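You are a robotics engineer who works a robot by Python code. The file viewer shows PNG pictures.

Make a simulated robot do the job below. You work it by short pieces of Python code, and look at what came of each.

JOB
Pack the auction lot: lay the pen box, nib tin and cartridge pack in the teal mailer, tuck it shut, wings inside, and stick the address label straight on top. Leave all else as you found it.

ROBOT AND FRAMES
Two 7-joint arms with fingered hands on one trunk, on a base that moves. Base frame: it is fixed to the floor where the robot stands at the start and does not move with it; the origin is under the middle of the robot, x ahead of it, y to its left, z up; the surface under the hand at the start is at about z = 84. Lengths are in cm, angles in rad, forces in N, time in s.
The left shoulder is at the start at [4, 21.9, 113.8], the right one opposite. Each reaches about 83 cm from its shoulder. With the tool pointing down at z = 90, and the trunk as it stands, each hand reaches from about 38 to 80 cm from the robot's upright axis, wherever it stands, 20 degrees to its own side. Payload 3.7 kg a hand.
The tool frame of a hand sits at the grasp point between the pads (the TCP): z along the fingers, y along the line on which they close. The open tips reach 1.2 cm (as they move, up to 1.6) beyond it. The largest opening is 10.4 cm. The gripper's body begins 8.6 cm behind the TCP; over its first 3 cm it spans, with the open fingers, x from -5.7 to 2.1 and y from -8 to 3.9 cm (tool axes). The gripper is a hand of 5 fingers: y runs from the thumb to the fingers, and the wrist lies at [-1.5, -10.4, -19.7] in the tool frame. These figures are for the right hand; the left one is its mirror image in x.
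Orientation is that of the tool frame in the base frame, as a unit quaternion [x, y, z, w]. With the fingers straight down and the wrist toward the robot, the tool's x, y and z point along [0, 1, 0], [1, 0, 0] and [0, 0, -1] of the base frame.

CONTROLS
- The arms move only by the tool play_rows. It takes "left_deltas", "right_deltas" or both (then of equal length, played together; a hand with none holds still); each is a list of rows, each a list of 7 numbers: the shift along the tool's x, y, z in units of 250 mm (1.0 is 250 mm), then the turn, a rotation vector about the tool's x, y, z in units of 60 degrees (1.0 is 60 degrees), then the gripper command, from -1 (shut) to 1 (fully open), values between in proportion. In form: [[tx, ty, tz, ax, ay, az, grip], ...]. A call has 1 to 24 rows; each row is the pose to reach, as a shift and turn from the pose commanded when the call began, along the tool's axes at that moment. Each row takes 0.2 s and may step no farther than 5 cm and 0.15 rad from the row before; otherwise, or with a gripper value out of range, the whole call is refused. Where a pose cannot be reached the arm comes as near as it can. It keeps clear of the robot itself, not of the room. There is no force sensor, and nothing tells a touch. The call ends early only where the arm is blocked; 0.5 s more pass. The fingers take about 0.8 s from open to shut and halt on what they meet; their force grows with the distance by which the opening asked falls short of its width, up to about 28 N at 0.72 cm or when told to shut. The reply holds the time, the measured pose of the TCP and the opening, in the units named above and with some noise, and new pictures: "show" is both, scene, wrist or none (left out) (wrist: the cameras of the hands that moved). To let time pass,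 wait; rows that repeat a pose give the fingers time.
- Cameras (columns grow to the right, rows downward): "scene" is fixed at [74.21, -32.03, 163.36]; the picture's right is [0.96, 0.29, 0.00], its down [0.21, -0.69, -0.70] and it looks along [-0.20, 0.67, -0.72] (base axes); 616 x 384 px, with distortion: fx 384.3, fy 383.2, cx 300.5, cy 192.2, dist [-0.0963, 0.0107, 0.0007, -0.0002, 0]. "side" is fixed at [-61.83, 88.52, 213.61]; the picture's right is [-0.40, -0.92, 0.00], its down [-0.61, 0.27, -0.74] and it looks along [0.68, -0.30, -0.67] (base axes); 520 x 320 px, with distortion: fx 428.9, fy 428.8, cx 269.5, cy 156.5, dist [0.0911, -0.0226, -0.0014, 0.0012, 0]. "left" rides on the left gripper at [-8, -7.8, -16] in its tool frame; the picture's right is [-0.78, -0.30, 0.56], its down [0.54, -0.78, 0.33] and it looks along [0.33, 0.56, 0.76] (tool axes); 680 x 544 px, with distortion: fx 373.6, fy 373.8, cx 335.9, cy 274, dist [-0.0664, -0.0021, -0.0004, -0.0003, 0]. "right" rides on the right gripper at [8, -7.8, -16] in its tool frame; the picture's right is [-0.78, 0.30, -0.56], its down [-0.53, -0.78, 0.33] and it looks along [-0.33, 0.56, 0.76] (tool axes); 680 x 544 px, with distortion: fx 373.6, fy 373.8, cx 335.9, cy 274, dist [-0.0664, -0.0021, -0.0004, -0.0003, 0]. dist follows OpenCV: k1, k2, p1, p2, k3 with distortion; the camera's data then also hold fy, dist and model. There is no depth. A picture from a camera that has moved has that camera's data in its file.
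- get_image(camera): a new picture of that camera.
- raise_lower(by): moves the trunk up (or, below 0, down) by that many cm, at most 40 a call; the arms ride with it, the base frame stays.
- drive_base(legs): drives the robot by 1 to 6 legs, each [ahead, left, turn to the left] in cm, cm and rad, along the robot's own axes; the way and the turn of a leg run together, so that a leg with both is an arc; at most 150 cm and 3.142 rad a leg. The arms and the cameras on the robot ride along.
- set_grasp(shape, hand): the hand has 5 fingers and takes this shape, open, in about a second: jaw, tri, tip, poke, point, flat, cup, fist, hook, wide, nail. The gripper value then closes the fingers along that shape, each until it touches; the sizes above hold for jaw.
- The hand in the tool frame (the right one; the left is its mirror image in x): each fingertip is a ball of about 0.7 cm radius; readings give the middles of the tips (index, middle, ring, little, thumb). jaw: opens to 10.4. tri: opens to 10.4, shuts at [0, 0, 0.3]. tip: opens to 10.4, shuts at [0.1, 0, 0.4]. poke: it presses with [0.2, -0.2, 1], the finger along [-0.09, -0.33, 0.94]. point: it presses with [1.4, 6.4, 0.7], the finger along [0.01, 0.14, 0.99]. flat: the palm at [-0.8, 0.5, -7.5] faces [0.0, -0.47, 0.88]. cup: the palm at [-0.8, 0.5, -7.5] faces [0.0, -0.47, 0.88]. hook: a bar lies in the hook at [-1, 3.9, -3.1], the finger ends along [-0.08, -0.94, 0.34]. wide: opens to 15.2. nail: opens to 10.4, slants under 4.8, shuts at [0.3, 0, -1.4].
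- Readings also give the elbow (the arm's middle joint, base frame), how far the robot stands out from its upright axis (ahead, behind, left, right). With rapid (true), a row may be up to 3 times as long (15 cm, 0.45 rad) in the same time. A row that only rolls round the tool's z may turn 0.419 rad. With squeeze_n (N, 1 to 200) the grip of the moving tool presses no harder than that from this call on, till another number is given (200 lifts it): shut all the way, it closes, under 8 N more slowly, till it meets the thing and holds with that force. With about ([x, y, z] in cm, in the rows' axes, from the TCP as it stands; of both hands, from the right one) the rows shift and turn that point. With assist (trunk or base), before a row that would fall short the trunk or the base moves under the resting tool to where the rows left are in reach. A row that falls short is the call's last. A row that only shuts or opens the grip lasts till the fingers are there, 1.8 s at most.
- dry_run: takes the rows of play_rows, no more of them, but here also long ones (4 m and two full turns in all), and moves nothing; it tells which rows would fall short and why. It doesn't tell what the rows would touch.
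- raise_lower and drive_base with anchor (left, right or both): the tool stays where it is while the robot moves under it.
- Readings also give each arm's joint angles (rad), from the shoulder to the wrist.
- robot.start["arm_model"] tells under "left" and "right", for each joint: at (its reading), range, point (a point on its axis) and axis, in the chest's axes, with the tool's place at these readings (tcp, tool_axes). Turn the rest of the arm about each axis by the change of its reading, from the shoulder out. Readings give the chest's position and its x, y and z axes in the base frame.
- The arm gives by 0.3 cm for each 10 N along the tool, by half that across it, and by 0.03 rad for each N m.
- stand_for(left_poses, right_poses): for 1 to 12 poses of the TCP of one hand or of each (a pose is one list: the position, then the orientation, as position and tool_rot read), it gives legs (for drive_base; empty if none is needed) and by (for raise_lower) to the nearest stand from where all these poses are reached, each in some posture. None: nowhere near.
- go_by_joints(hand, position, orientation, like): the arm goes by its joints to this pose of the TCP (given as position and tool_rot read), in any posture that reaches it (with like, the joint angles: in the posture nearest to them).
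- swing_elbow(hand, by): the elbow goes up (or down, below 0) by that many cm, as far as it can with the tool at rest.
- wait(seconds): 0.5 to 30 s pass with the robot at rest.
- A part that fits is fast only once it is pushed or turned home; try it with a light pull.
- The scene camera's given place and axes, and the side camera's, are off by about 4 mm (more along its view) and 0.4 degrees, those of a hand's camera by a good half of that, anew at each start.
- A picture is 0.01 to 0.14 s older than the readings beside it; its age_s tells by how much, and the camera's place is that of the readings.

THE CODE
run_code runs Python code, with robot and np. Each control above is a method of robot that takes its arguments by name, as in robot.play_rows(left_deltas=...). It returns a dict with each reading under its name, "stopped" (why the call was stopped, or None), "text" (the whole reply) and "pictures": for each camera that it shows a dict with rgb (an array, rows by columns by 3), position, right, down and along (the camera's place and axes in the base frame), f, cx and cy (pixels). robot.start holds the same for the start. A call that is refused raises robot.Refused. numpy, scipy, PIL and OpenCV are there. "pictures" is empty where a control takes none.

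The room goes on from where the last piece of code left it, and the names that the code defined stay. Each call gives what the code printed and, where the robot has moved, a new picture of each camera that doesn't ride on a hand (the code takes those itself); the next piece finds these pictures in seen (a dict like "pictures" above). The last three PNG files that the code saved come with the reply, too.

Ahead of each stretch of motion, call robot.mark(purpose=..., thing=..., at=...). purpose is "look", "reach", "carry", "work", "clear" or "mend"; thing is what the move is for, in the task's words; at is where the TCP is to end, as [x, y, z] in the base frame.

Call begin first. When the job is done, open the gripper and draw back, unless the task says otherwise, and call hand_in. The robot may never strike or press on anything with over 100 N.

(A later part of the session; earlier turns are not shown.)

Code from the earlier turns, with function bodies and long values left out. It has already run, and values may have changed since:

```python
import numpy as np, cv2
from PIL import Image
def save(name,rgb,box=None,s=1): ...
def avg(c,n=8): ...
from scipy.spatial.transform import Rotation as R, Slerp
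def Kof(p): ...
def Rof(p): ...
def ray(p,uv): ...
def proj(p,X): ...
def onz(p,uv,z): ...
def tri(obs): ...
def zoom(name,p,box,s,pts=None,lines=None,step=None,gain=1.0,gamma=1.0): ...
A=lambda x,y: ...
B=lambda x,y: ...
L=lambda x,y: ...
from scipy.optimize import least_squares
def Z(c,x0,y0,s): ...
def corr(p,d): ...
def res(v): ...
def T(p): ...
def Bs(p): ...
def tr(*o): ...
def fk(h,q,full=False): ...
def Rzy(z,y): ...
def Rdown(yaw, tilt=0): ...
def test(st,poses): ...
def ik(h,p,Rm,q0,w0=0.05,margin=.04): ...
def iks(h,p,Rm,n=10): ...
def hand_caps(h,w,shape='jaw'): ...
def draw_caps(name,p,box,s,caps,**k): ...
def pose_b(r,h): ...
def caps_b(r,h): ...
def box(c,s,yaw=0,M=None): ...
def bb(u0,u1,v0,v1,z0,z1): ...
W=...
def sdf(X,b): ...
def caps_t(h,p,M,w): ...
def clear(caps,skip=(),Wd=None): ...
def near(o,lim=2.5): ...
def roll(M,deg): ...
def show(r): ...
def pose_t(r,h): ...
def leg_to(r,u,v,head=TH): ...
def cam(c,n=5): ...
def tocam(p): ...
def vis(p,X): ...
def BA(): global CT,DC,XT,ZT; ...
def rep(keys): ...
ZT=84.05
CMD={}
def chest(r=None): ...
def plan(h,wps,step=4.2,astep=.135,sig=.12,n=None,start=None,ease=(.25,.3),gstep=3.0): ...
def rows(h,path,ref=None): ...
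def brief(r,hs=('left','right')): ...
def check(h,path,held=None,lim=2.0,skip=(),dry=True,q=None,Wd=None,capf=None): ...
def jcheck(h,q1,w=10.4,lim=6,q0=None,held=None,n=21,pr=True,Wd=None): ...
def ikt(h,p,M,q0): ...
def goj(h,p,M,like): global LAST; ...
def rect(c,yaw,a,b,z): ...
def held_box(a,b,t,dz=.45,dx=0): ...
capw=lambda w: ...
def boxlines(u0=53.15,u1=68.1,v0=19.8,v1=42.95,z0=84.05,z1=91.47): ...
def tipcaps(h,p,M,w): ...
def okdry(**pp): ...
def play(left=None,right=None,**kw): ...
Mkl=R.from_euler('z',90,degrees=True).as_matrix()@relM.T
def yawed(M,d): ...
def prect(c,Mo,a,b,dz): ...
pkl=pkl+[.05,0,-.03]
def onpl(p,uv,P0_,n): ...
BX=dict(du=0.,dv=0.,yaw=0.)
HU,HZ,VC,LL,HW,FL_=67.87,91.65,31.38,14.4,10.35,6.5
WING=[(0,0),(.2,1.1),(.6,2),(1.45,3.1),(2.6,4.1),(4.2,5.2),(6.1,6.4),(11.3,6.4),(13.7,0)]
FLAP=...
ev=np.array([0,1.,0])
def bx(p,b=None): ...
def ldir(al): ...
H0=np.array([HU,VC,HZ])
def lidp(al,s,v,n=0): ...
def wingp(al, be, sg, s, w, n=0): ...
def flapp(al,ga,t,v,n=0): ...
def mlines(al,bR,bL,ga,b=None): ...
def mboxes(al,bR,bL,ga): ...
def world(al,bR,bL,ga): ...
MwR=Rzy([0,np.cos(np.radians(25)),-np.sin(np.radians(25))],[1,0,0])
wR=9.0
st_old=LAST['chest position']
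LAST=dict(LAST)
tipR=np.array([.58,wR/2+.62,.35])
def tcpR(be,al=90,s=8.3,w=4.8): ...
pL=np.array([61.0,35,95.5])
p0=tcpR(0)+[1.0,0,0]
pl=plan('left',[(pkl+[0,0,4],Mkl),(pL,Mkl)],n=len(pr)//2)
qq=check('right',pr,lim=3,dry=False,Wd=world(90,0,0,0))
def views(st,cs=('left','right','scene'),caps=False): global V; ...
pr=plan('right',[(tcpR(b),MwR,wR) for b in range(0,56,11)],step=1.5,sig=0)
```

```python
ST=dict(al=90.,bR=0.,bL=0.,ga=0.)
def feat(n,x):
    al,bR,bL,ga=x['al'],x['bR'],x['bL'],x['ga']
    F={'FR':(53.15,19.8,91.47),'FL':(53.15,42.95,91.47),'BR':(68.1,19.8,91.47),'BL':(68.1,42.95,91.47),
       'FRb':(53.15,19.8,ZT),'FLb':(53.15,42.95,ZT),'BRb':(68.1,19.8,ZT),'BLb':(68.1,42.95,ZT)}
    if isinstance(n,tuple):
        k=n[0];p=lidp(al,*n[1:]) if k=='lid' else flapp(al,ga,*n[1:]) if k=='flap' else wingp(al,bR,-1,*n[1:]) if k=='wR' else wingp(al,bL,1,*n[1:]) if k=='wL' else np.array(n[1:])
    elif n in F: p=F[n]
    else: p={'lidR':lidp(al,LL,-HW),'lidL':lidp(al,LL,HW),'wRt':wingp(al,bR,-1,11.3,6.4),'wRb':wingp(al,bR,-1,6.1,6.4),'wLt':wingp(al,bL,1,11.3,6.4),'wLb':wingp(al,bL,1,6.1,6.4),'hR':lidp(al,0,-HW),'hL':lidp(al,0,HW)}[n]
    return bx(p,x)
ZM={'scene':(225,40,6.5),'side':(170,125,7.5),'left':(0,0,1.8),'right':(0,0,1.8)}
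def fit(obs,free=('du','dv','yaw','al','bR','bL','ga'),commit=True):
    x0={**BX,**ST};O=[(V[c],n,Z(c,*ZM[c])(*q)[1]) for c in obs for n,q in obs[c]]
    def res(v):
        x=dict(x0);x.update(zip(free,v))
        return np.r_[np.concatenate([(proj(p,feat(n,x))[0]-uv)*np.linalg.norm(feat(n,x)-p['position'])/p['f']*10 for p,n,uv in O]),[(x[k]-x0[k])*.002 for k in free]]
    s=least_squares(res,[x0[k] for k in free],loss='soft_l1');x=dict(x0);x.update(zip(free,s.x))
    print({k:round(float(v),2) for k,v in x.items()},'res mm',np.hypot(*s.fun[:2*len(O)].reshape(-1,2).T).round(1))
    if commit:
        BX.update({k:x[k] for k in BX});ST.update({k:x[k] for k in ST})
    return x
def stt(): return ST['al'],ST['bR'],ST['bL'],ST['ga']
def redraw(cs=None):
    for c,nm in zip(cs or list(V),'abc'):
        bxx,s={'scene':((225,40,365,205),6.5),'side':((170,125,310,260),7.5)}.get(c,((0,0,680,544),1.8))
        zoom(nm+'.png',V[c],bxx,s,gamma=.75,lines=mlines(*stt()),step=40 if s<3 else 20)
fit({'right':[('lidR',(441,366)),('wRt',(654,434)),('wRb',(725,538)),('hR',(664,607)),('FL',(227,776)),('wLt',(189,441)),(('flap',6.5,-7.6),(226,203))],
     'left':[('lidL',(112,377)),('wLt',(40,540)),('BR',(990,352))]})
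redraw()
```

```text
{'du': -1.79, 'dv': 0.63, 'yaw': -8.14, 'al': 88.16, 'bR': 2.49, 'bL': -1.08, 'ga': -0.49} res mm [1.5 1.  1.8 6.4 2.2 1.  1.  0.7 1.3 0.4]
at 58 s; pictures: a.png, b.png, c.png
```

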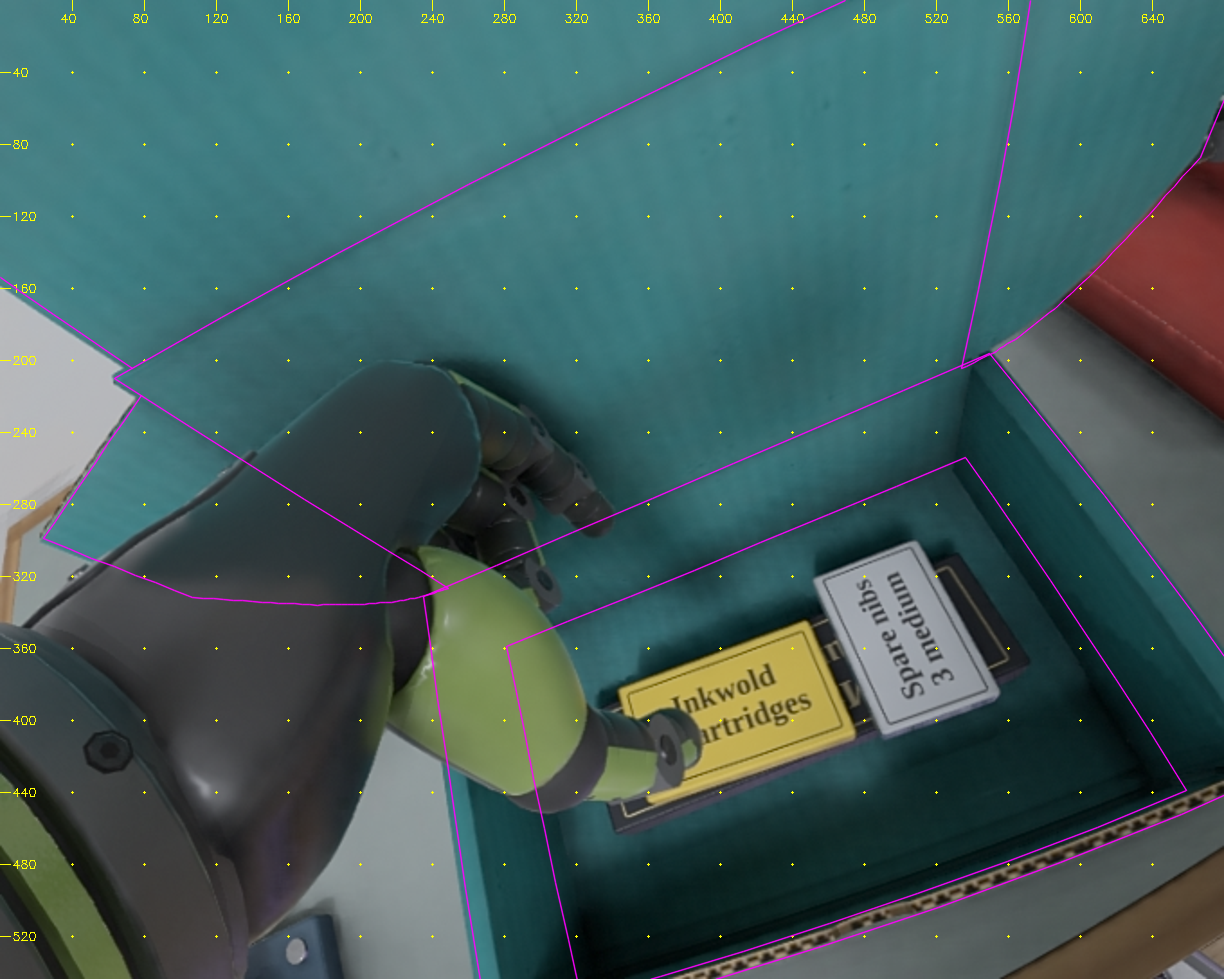

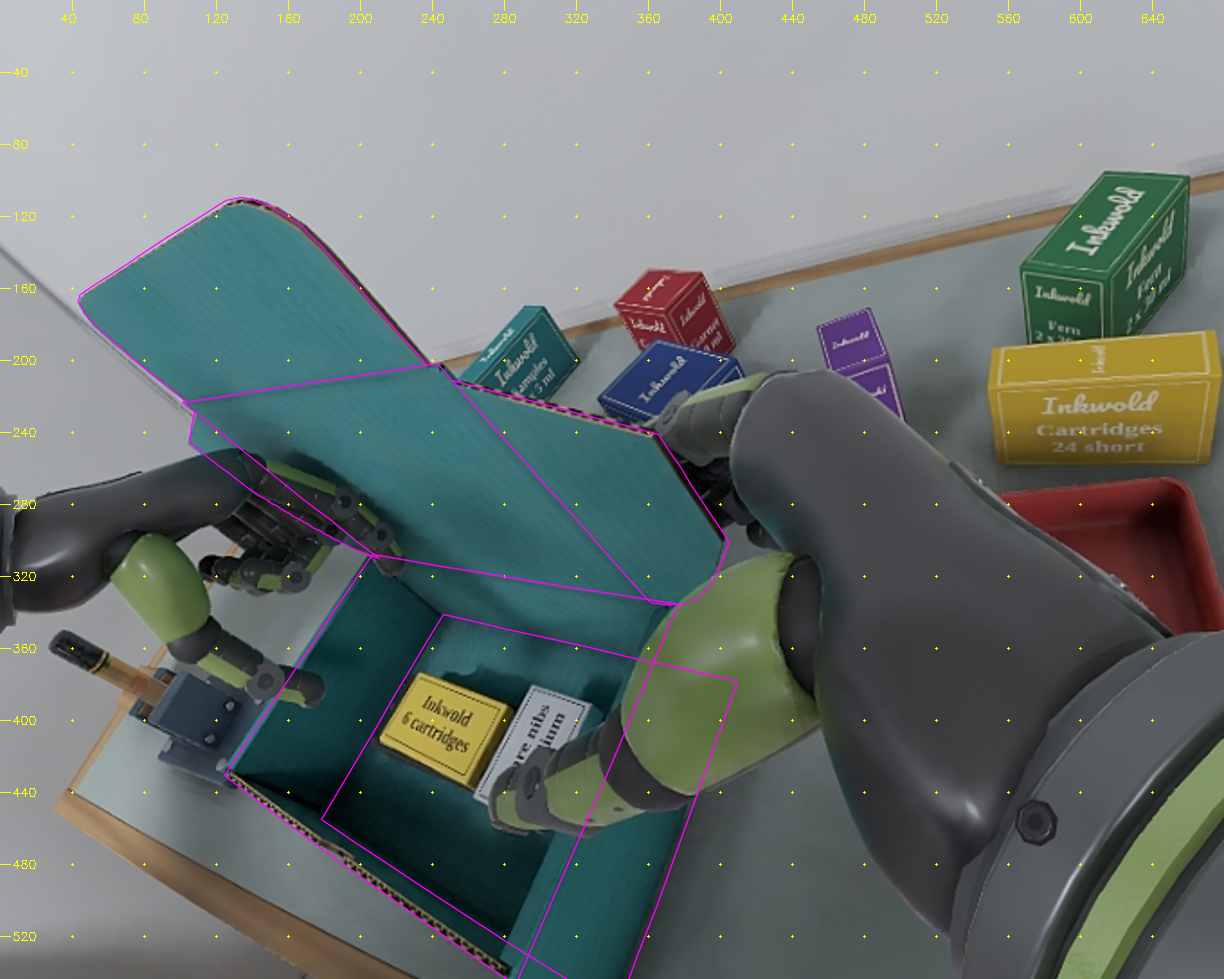

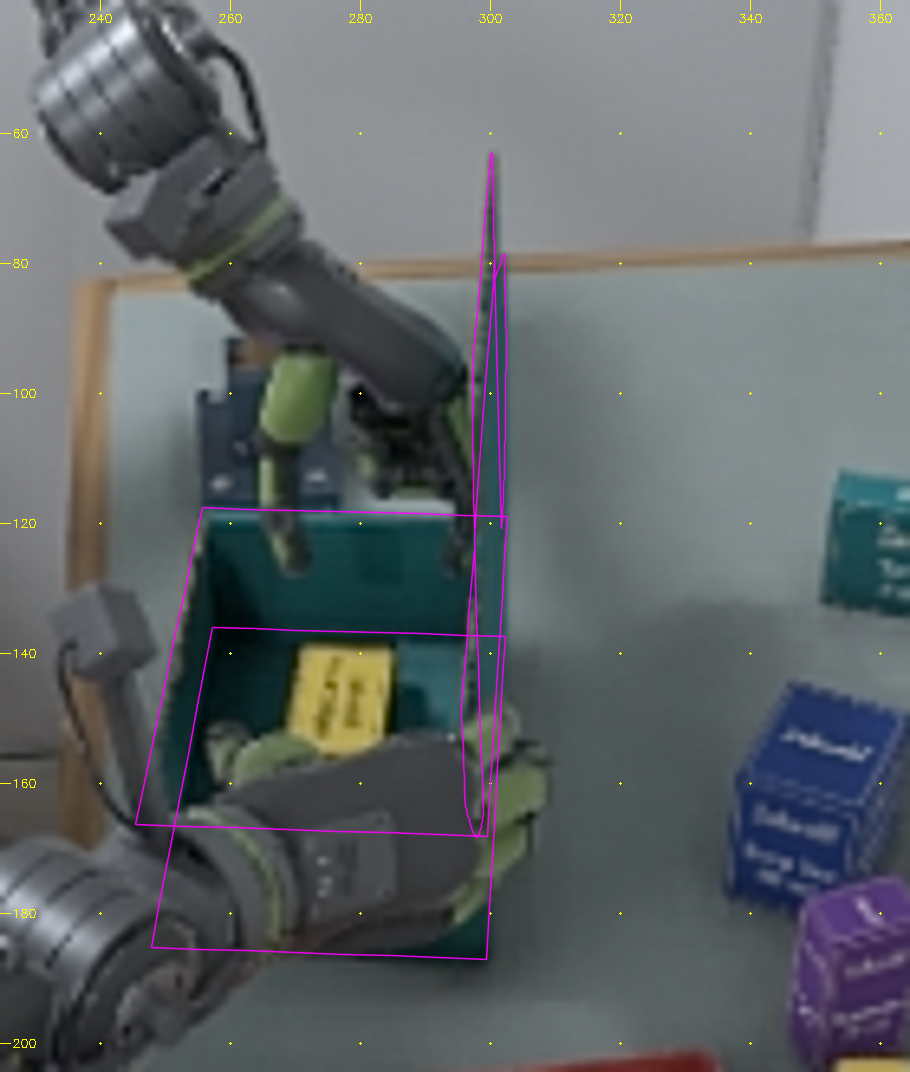

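```python
W0=dict(W);MOV=['front','back','sideR','sideL','penbox','tin','pack']
def Rb(): return R.from_euler('z',BX['yaw'],degrees=True).as_matrix()
def world(*st):
    st=st or stt()
    w={k:v for k,v in W0.items() if k not in('lid','wingR','wingL')}
    for k in MOV: w[k]=(bx(W0[k][0]),W0[k][1],Rb()@W0[k][2])
    w.update(mboxes(*st));return w
Mh=Rb()@roll(Rdown(0,.4),-6);ph=bx([60.8,34.5,84.9])
pl=plan('left',[(ph+[-.2,0,8],Mh,7.6),(ph+[0,0,1.5],Mh,8.0),(ph,Mh,8.0,.35)],step=3,sig=0,gstep=1.2)
check('left',pl,lim=3,dry=False,Wd=world(),capf=tipcaps)
robot.mark(purpose='mend',thing='mailer, hold it down',at=Bs(ph).tolist())
r=play(left=pl,squeeze_n=200)
views(stt())
```

```text
left 7 rows; ik err 0.0 q end [ 1.17  0.6  -1.67  2.14  0.46 -1.33  1.58] elbow [ 47.86  69.17 107.88] 
   near {'lid': (-0.3, 'f0', 0), 'table': (-0.2, 'th', 6), 'back': (0.5, 'f0', 4), 'pack': (0.6, 'c0', 6), 'front': (1.2, 'th', 4), 'sideL': (1.3, 'c2', 5), 'penbox': (1.6, 'th', 4), 'wingL2': (1.9, 'palm', 0), 'wingL': (2.0, 'palm', 0), 'flap': (2.2, 'palm', 0)}
t 59.9 stopped: None
left [59.72 34.97 85.45] err [ 0.27 -0.1   0.55] rot err [ 0.08 -0.26 -0.22] w 8.17 elbow [ 48.17  69.36 107.83] q [1.169, 0.59, -1.658, 2.136, 0.464, -1.34, 1.567]
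   tips [[64.28, 34.2, 85.11], [59.43, 36.35, 90.08], [59.4, 38.11, 90.82], [59.52, 39.3, 91.15], [54.9, 35.7, 85.13]]
at 60 s; pictures: scene, side, a.png, b.png, c.png
```

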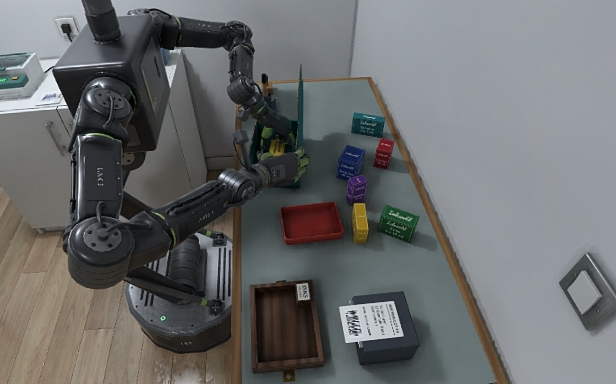

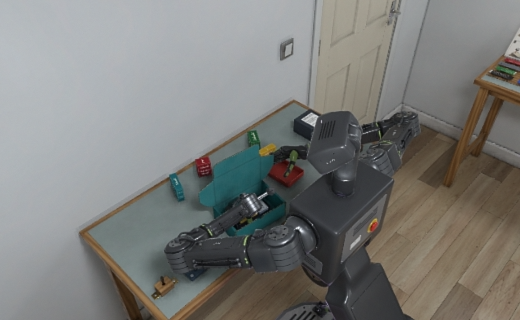

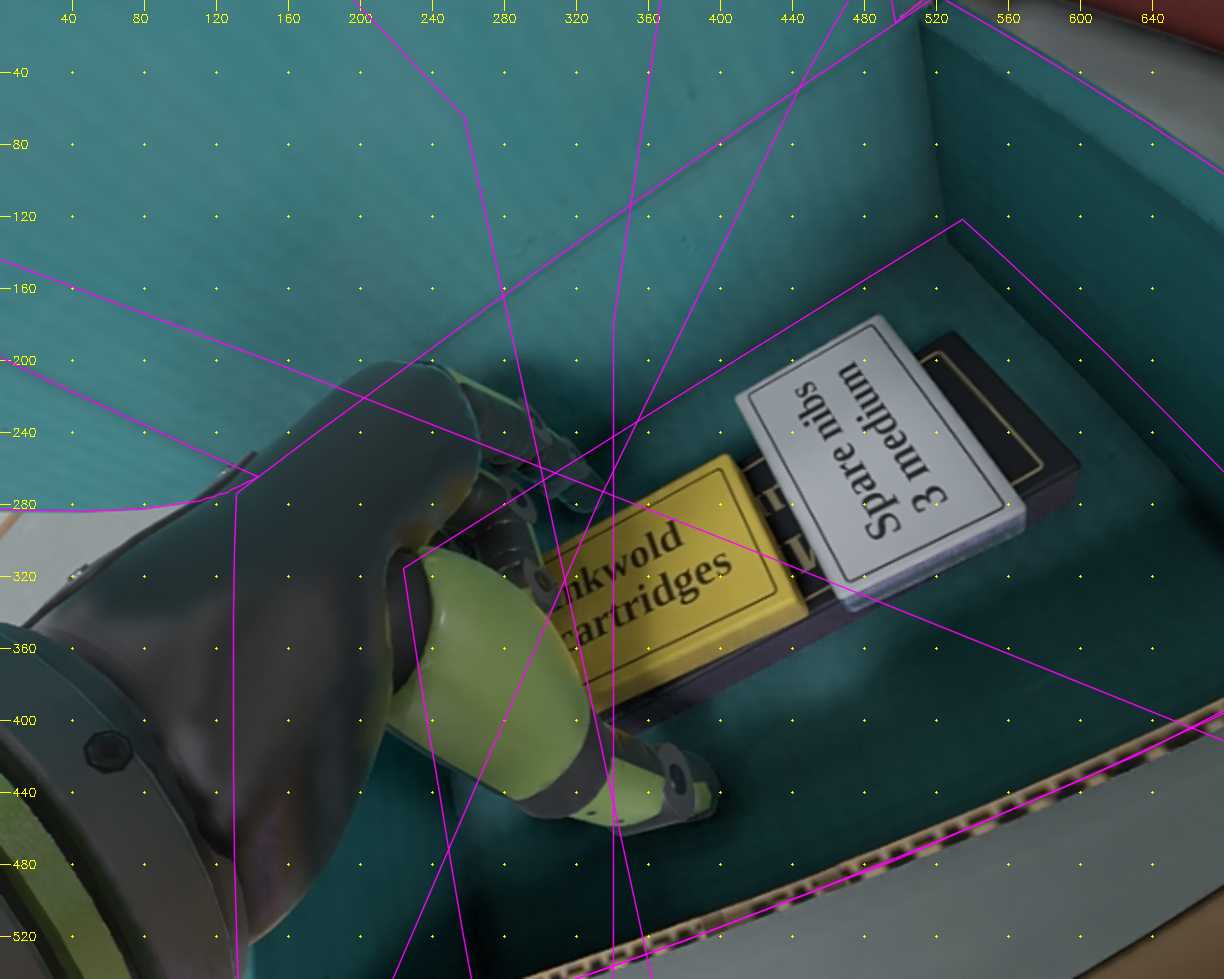

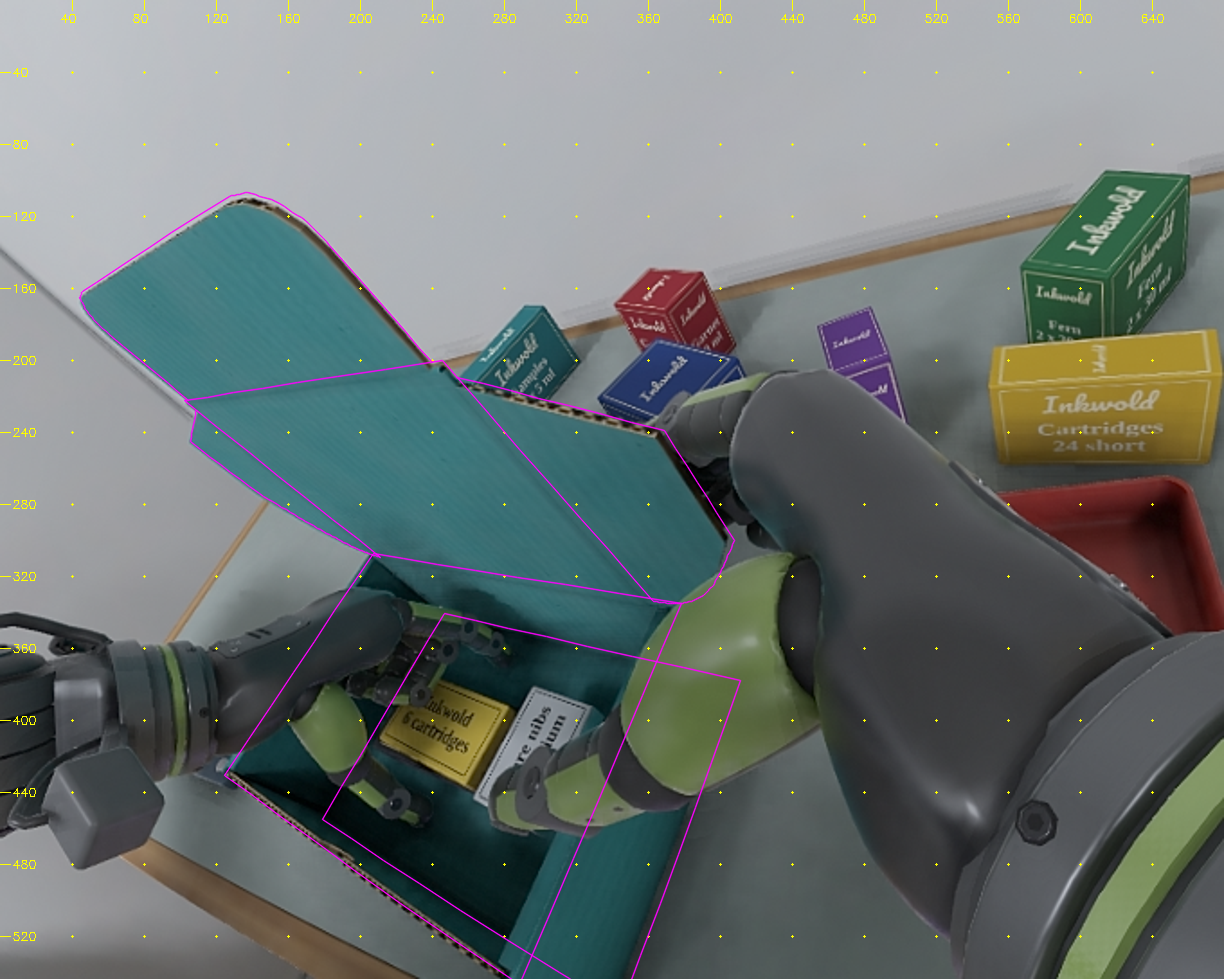

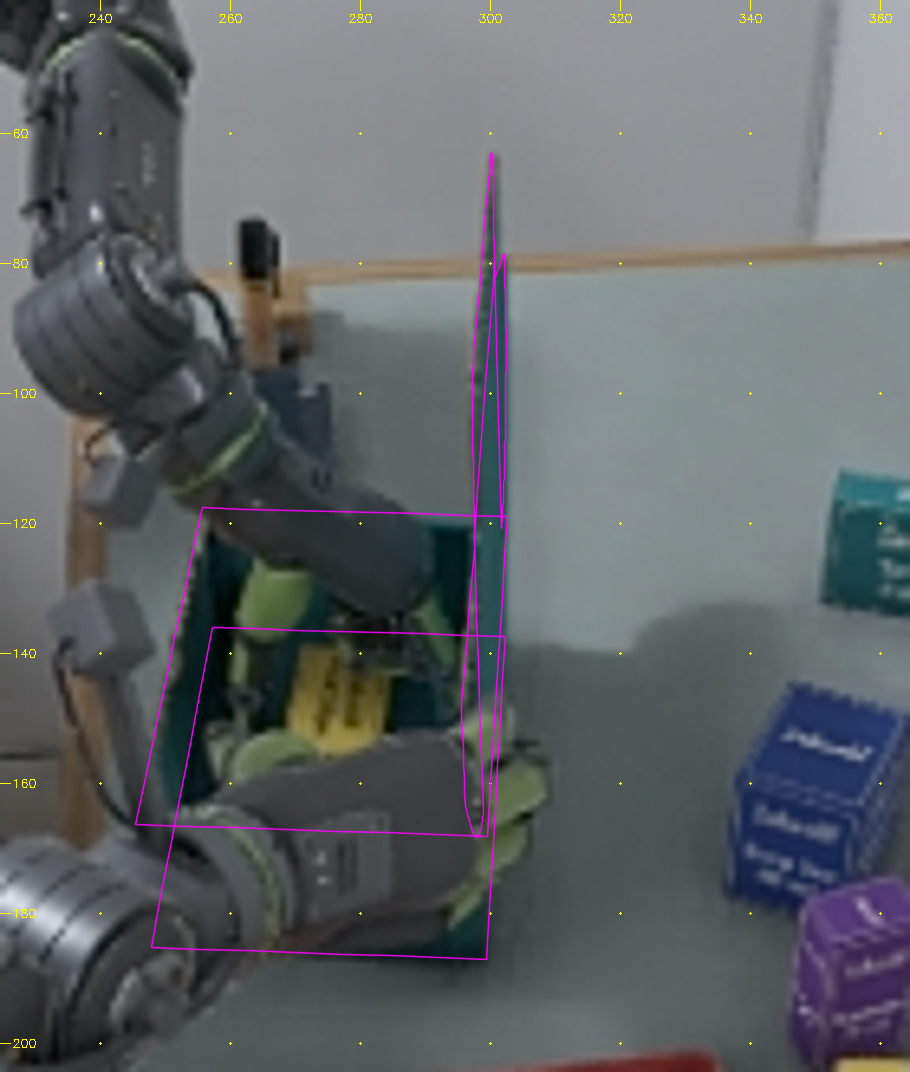

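```python
_proj=proj
def zoom(name,p,box,s,pts=None,lines=None,step=None,gain=1.0,gamma=1.0):
    x0,y0,x1,y1=box
    a=np.clip(255*(np.clip(p['rgb']*gain,0,255)/255.)**gamma,0,255).astype(np.uint8)
    im=np.array(Image.fromarray(a).crop(box).resize((int((x1-x0)*s),int((y1-y0)*s)),Image.BICUBIC))
    f=lambda uv:(int(round((uv[0]-x0+.5)*s-.5)),int(round((uv[1]-y0+.5)*s-.5)))
    if step:
        for x in range((x0//step+1)*step,x1,step):
            q=f((x,y0)); cv2.line(im,(q[0],0),(q[0],10),(255,255,0),1); cv2.putText(im,str(x),(q[0]-12,22),0,.4,(255,255,0),1)
        for y in range((y0//step+1)*step,y1,step):
            q=f((x0,y)); cv2.line(im,(0,q[1]),(10,q[1]),(255,255,0),1); cv2.putText(im,str(y),(12,q[1]+4),0,.4,(255,255,0),1)
    if pts is not None:
        for uv in proj(p,pts): cv2.circle(im,f(uv),3,(255,0,255),1)
    for L in (lines or []):
        L=np.array(L,float)
        for a_,b_ in zip(L[:-1],L[1:]):
            S=a_+np.linspace(0,1,12)[:,None]*(b_-a_);c=(S-p['position'])@Rof(p);ok=(c[:,2]>1)&(np.hypot(c[:,0],c[:,1])<1.5*c[:,2]);uv=proj(p,S)
            for i in range(11):
                if ok[i] and ok[i+1]: cv2.line(im,f(uv[i]),f(uv[i+1]),(255,0,255),1,cv2.LINE_AA)
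    Image.fromarray(im).save(name)
def tcpR(be,al=89,s=7.4,w=4.8): return bx(wingp(al,be,-1,s,w,.87))-MwR@tipR-[.15,.12,.25]
print(CMD['right'][0],tcpR(3),tcpR(15),tcpR(40))
robot.mark(purpose='work',thing='right wing of the mailer',at=Bs(tcpR(115)).tolist())
pr=plan('right',[(tcpR(b),MwR,wR) for b in (12,22,32,42)],step=1.3,sig=0)
r=play(right=pr)
views((89,45,0,0))
```

```text
[59.32 17.   99.57] [59.07 15.2  98.43] [58.06 15.32 98.41] [56.15 16.22 98.38]
t 61.6 stopped: None
right [56.12 16.2  98.44] err [ 0.1  -0.13  0.06] rot err [ 0.4  -0.17  0.07] w 8.91 elbow [ 26.49 -22.15 116.37] q [0.867, 1.484, -1.407, 2.293, 1.611, 0.016, 0.845]
   tips [[61.41, 16.85, 98.89], [61.41, 16.15, 97.37], [61.26, 15.18, 95.91], [61.31, 12.97, 95.18], [50.8, 16.45, 98.22]]
at 62 s; pictures: scene, side, a.png, b.png, c.png
```

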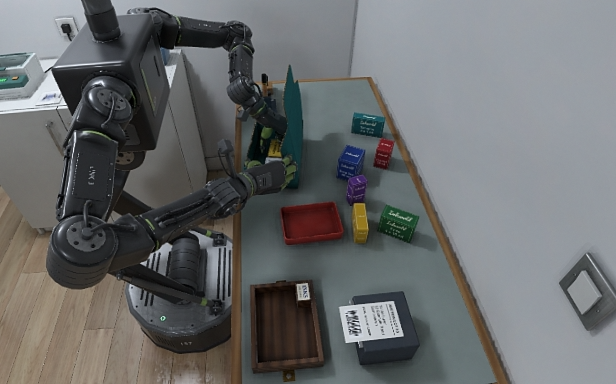

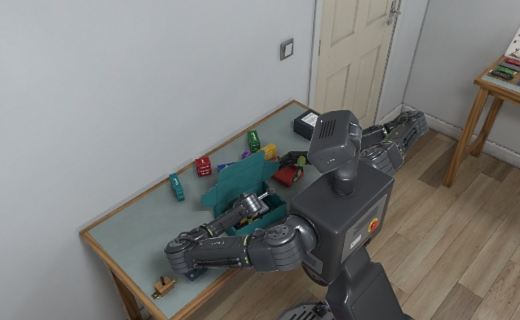

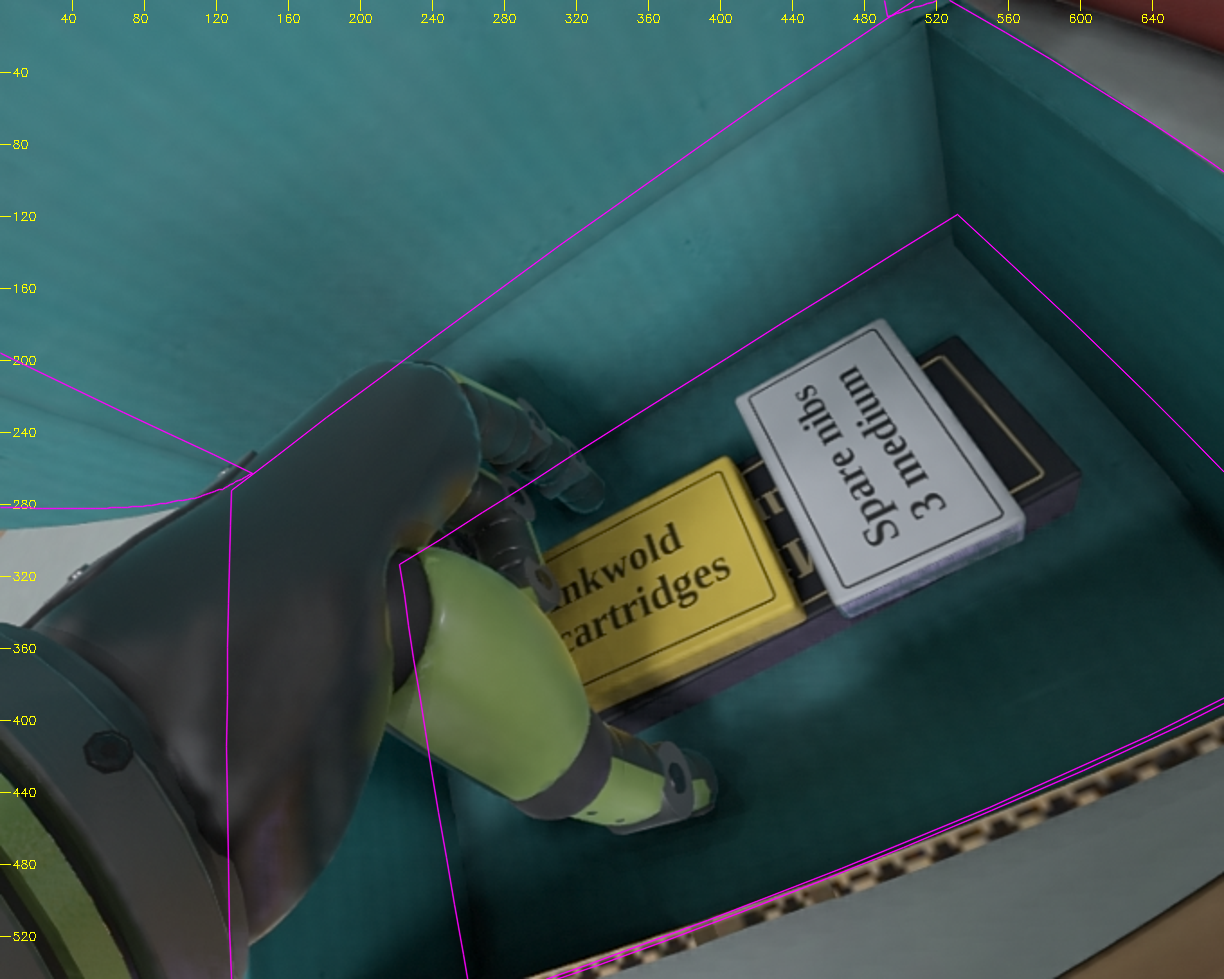

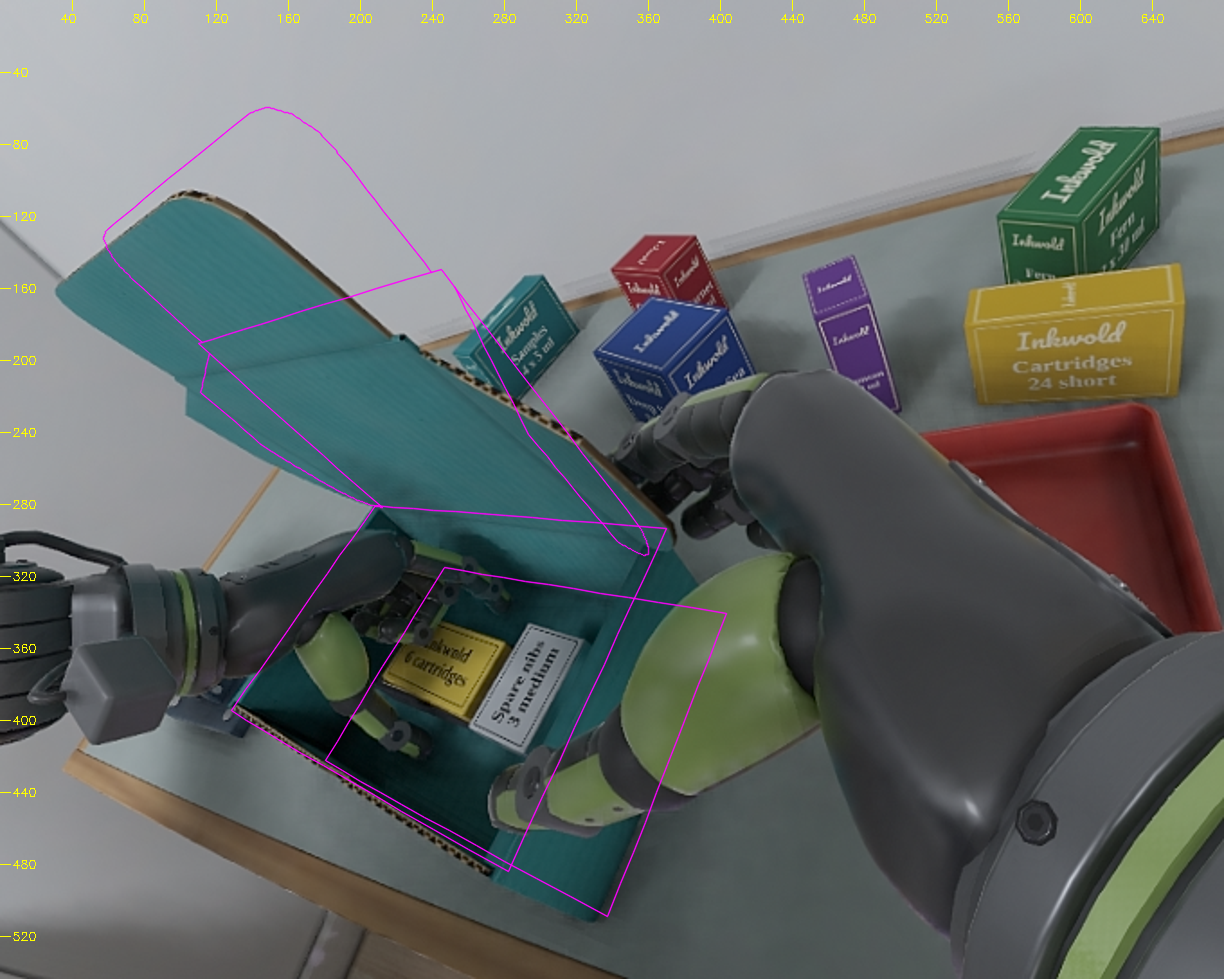

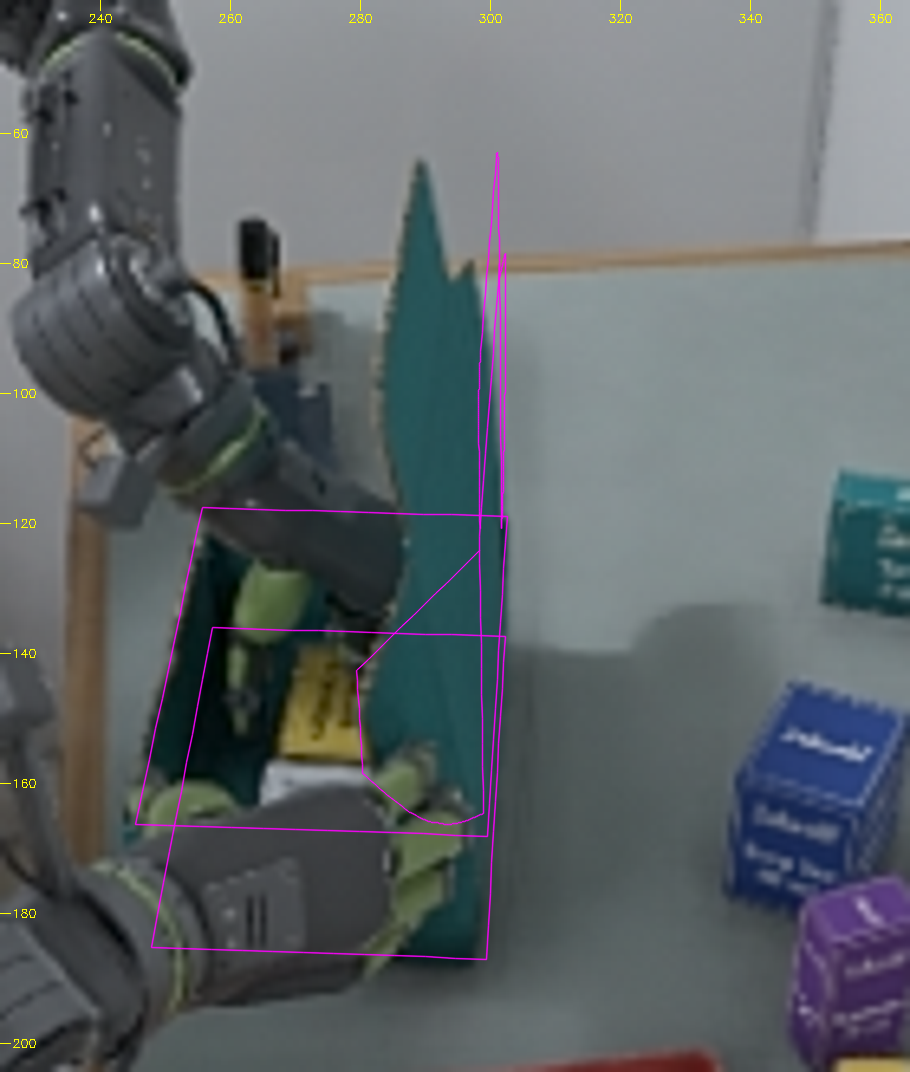

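```python
fit({'right':[('lidR',(402,336)),('wRt',(579,437)),('wRb',(671,537)),('FL',(231,711)),('FR',(493,877)),('FRb',(590,922)),('wLt',(186,413)),('lidL',(174,378))],
     'scene':[('wLt',(469,259))]})
redraw(['right','scene'])
```

```text
{'du': -1.88, 'dv': 0.78, 'yaw': -9.86, 'al': 79.24, 'bR': 18.43, 'bL': 0.84, 'ga': -0.49} res mm [2.1 2.2 2.5 3.9 1.1 3.1 0.7 1.2 1.7]
at 62 s; pictures: a.png, b.png
```

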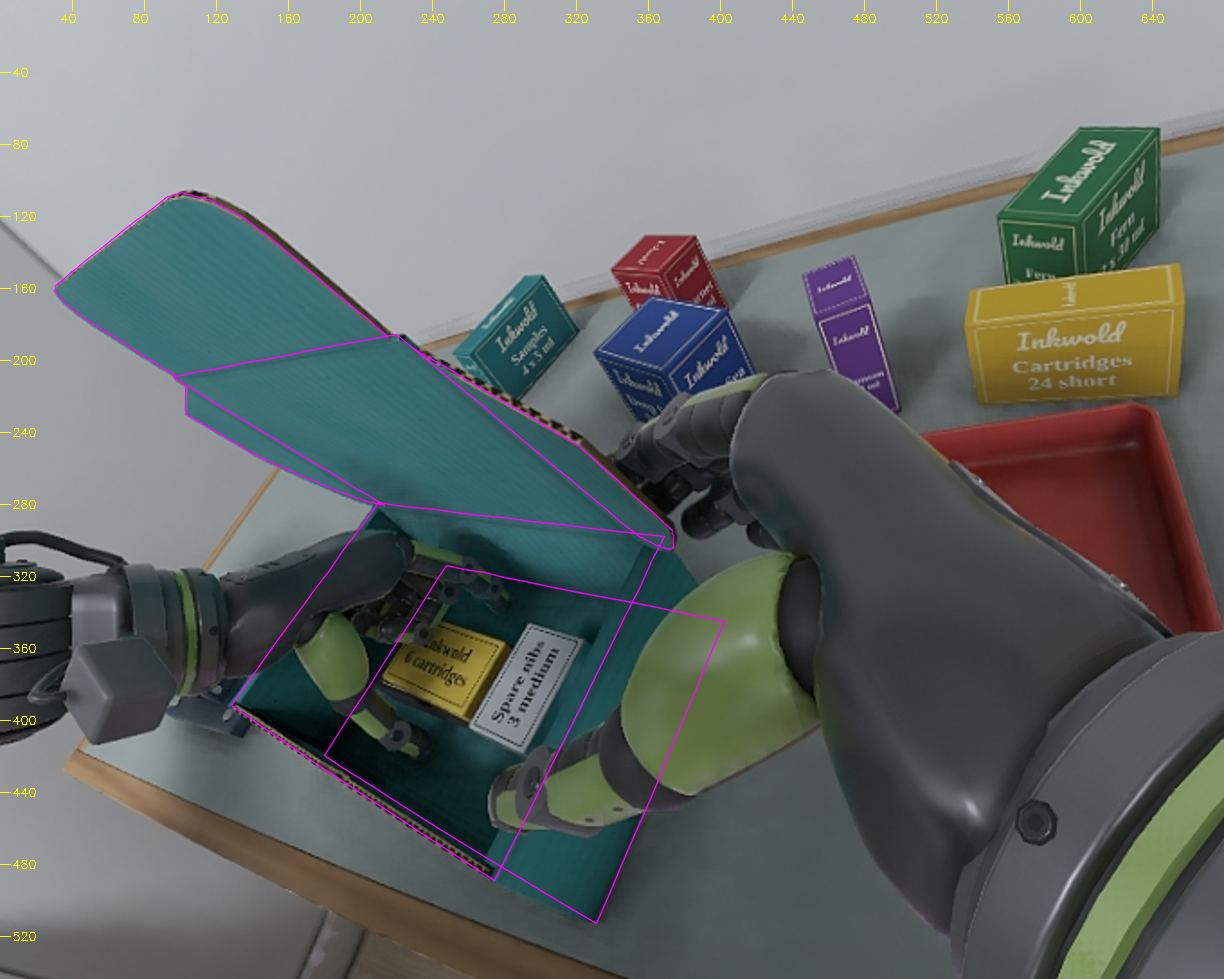

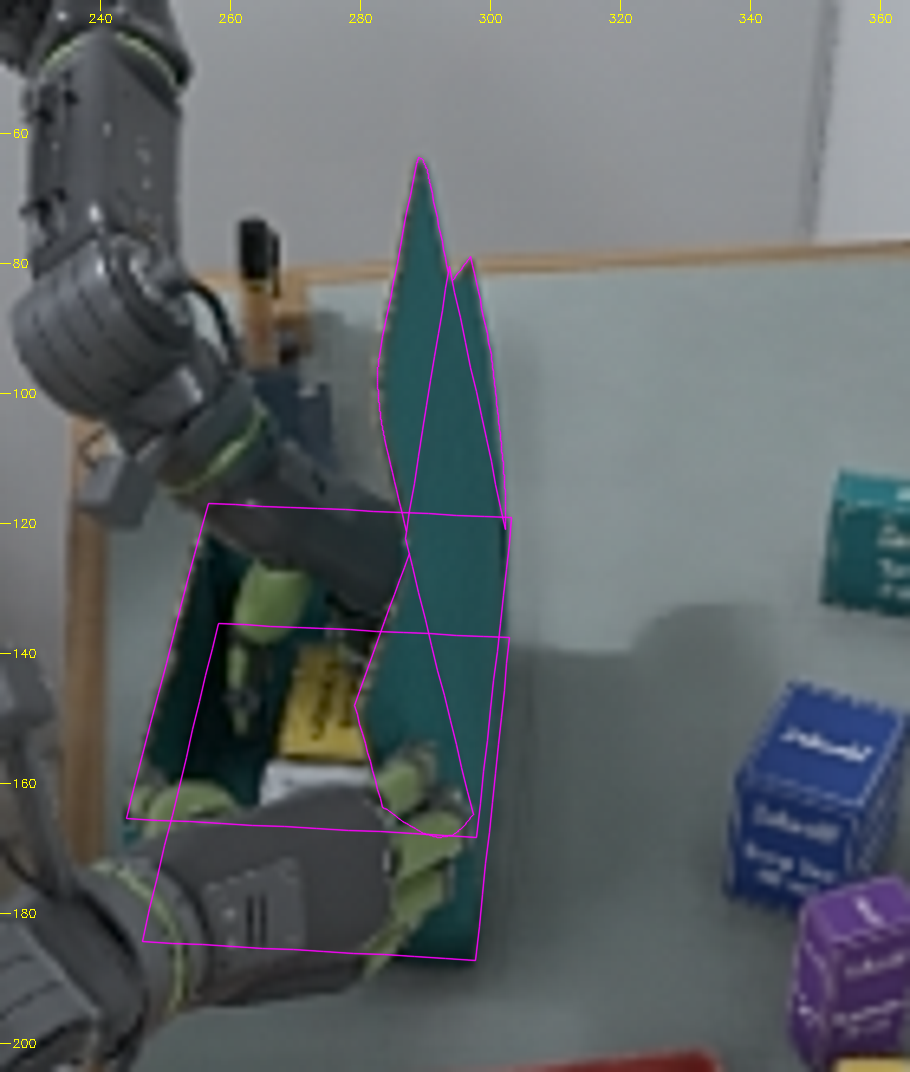

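```python
pr=plan('right',[(tcpR(b,al=a,s=7.0,w=w),MwR,wR) for b,a,w in ((30,79.5,5.0),(42,80,5.1),(55,81,5.1),(68,82.5,5.0))],step=1.3,sig=0)
print([p[0] for p in pr])
r=play(right=pr)
views((82,68,0,0))
```

```text
[array([55.78, 16.21, 98.18]), array([55.1 , 15.87, 97.6 ]), array([54.17, 16.46, 97.43]), array([53.54, 17.36, 97.36]), array([53.34, 18.06, 97.39]), array([53.27, 18.29, 97.4 ])]
t 63.3 stopped: None
right [53.3  18.37 97.54] err [0.02 0.07 0.14] rot err [ 0.15 -0.04 -0.37] w 8.79 elbow [ 27.36 -21.94 116.23] q [0.927, 1.473, -1.569, 2.384, 2.389, 0.141, -0.005]
   tips [[58.46, 18.87, 97.86], [58.59, 18.27, 96.46], [58.42, 17.3, 95.0], [58.46, 15.08, 94.28], [47.98, 18.66, 97.33]]
at 63 s; pictures: scene, side, a.png, b.png, c.png
```

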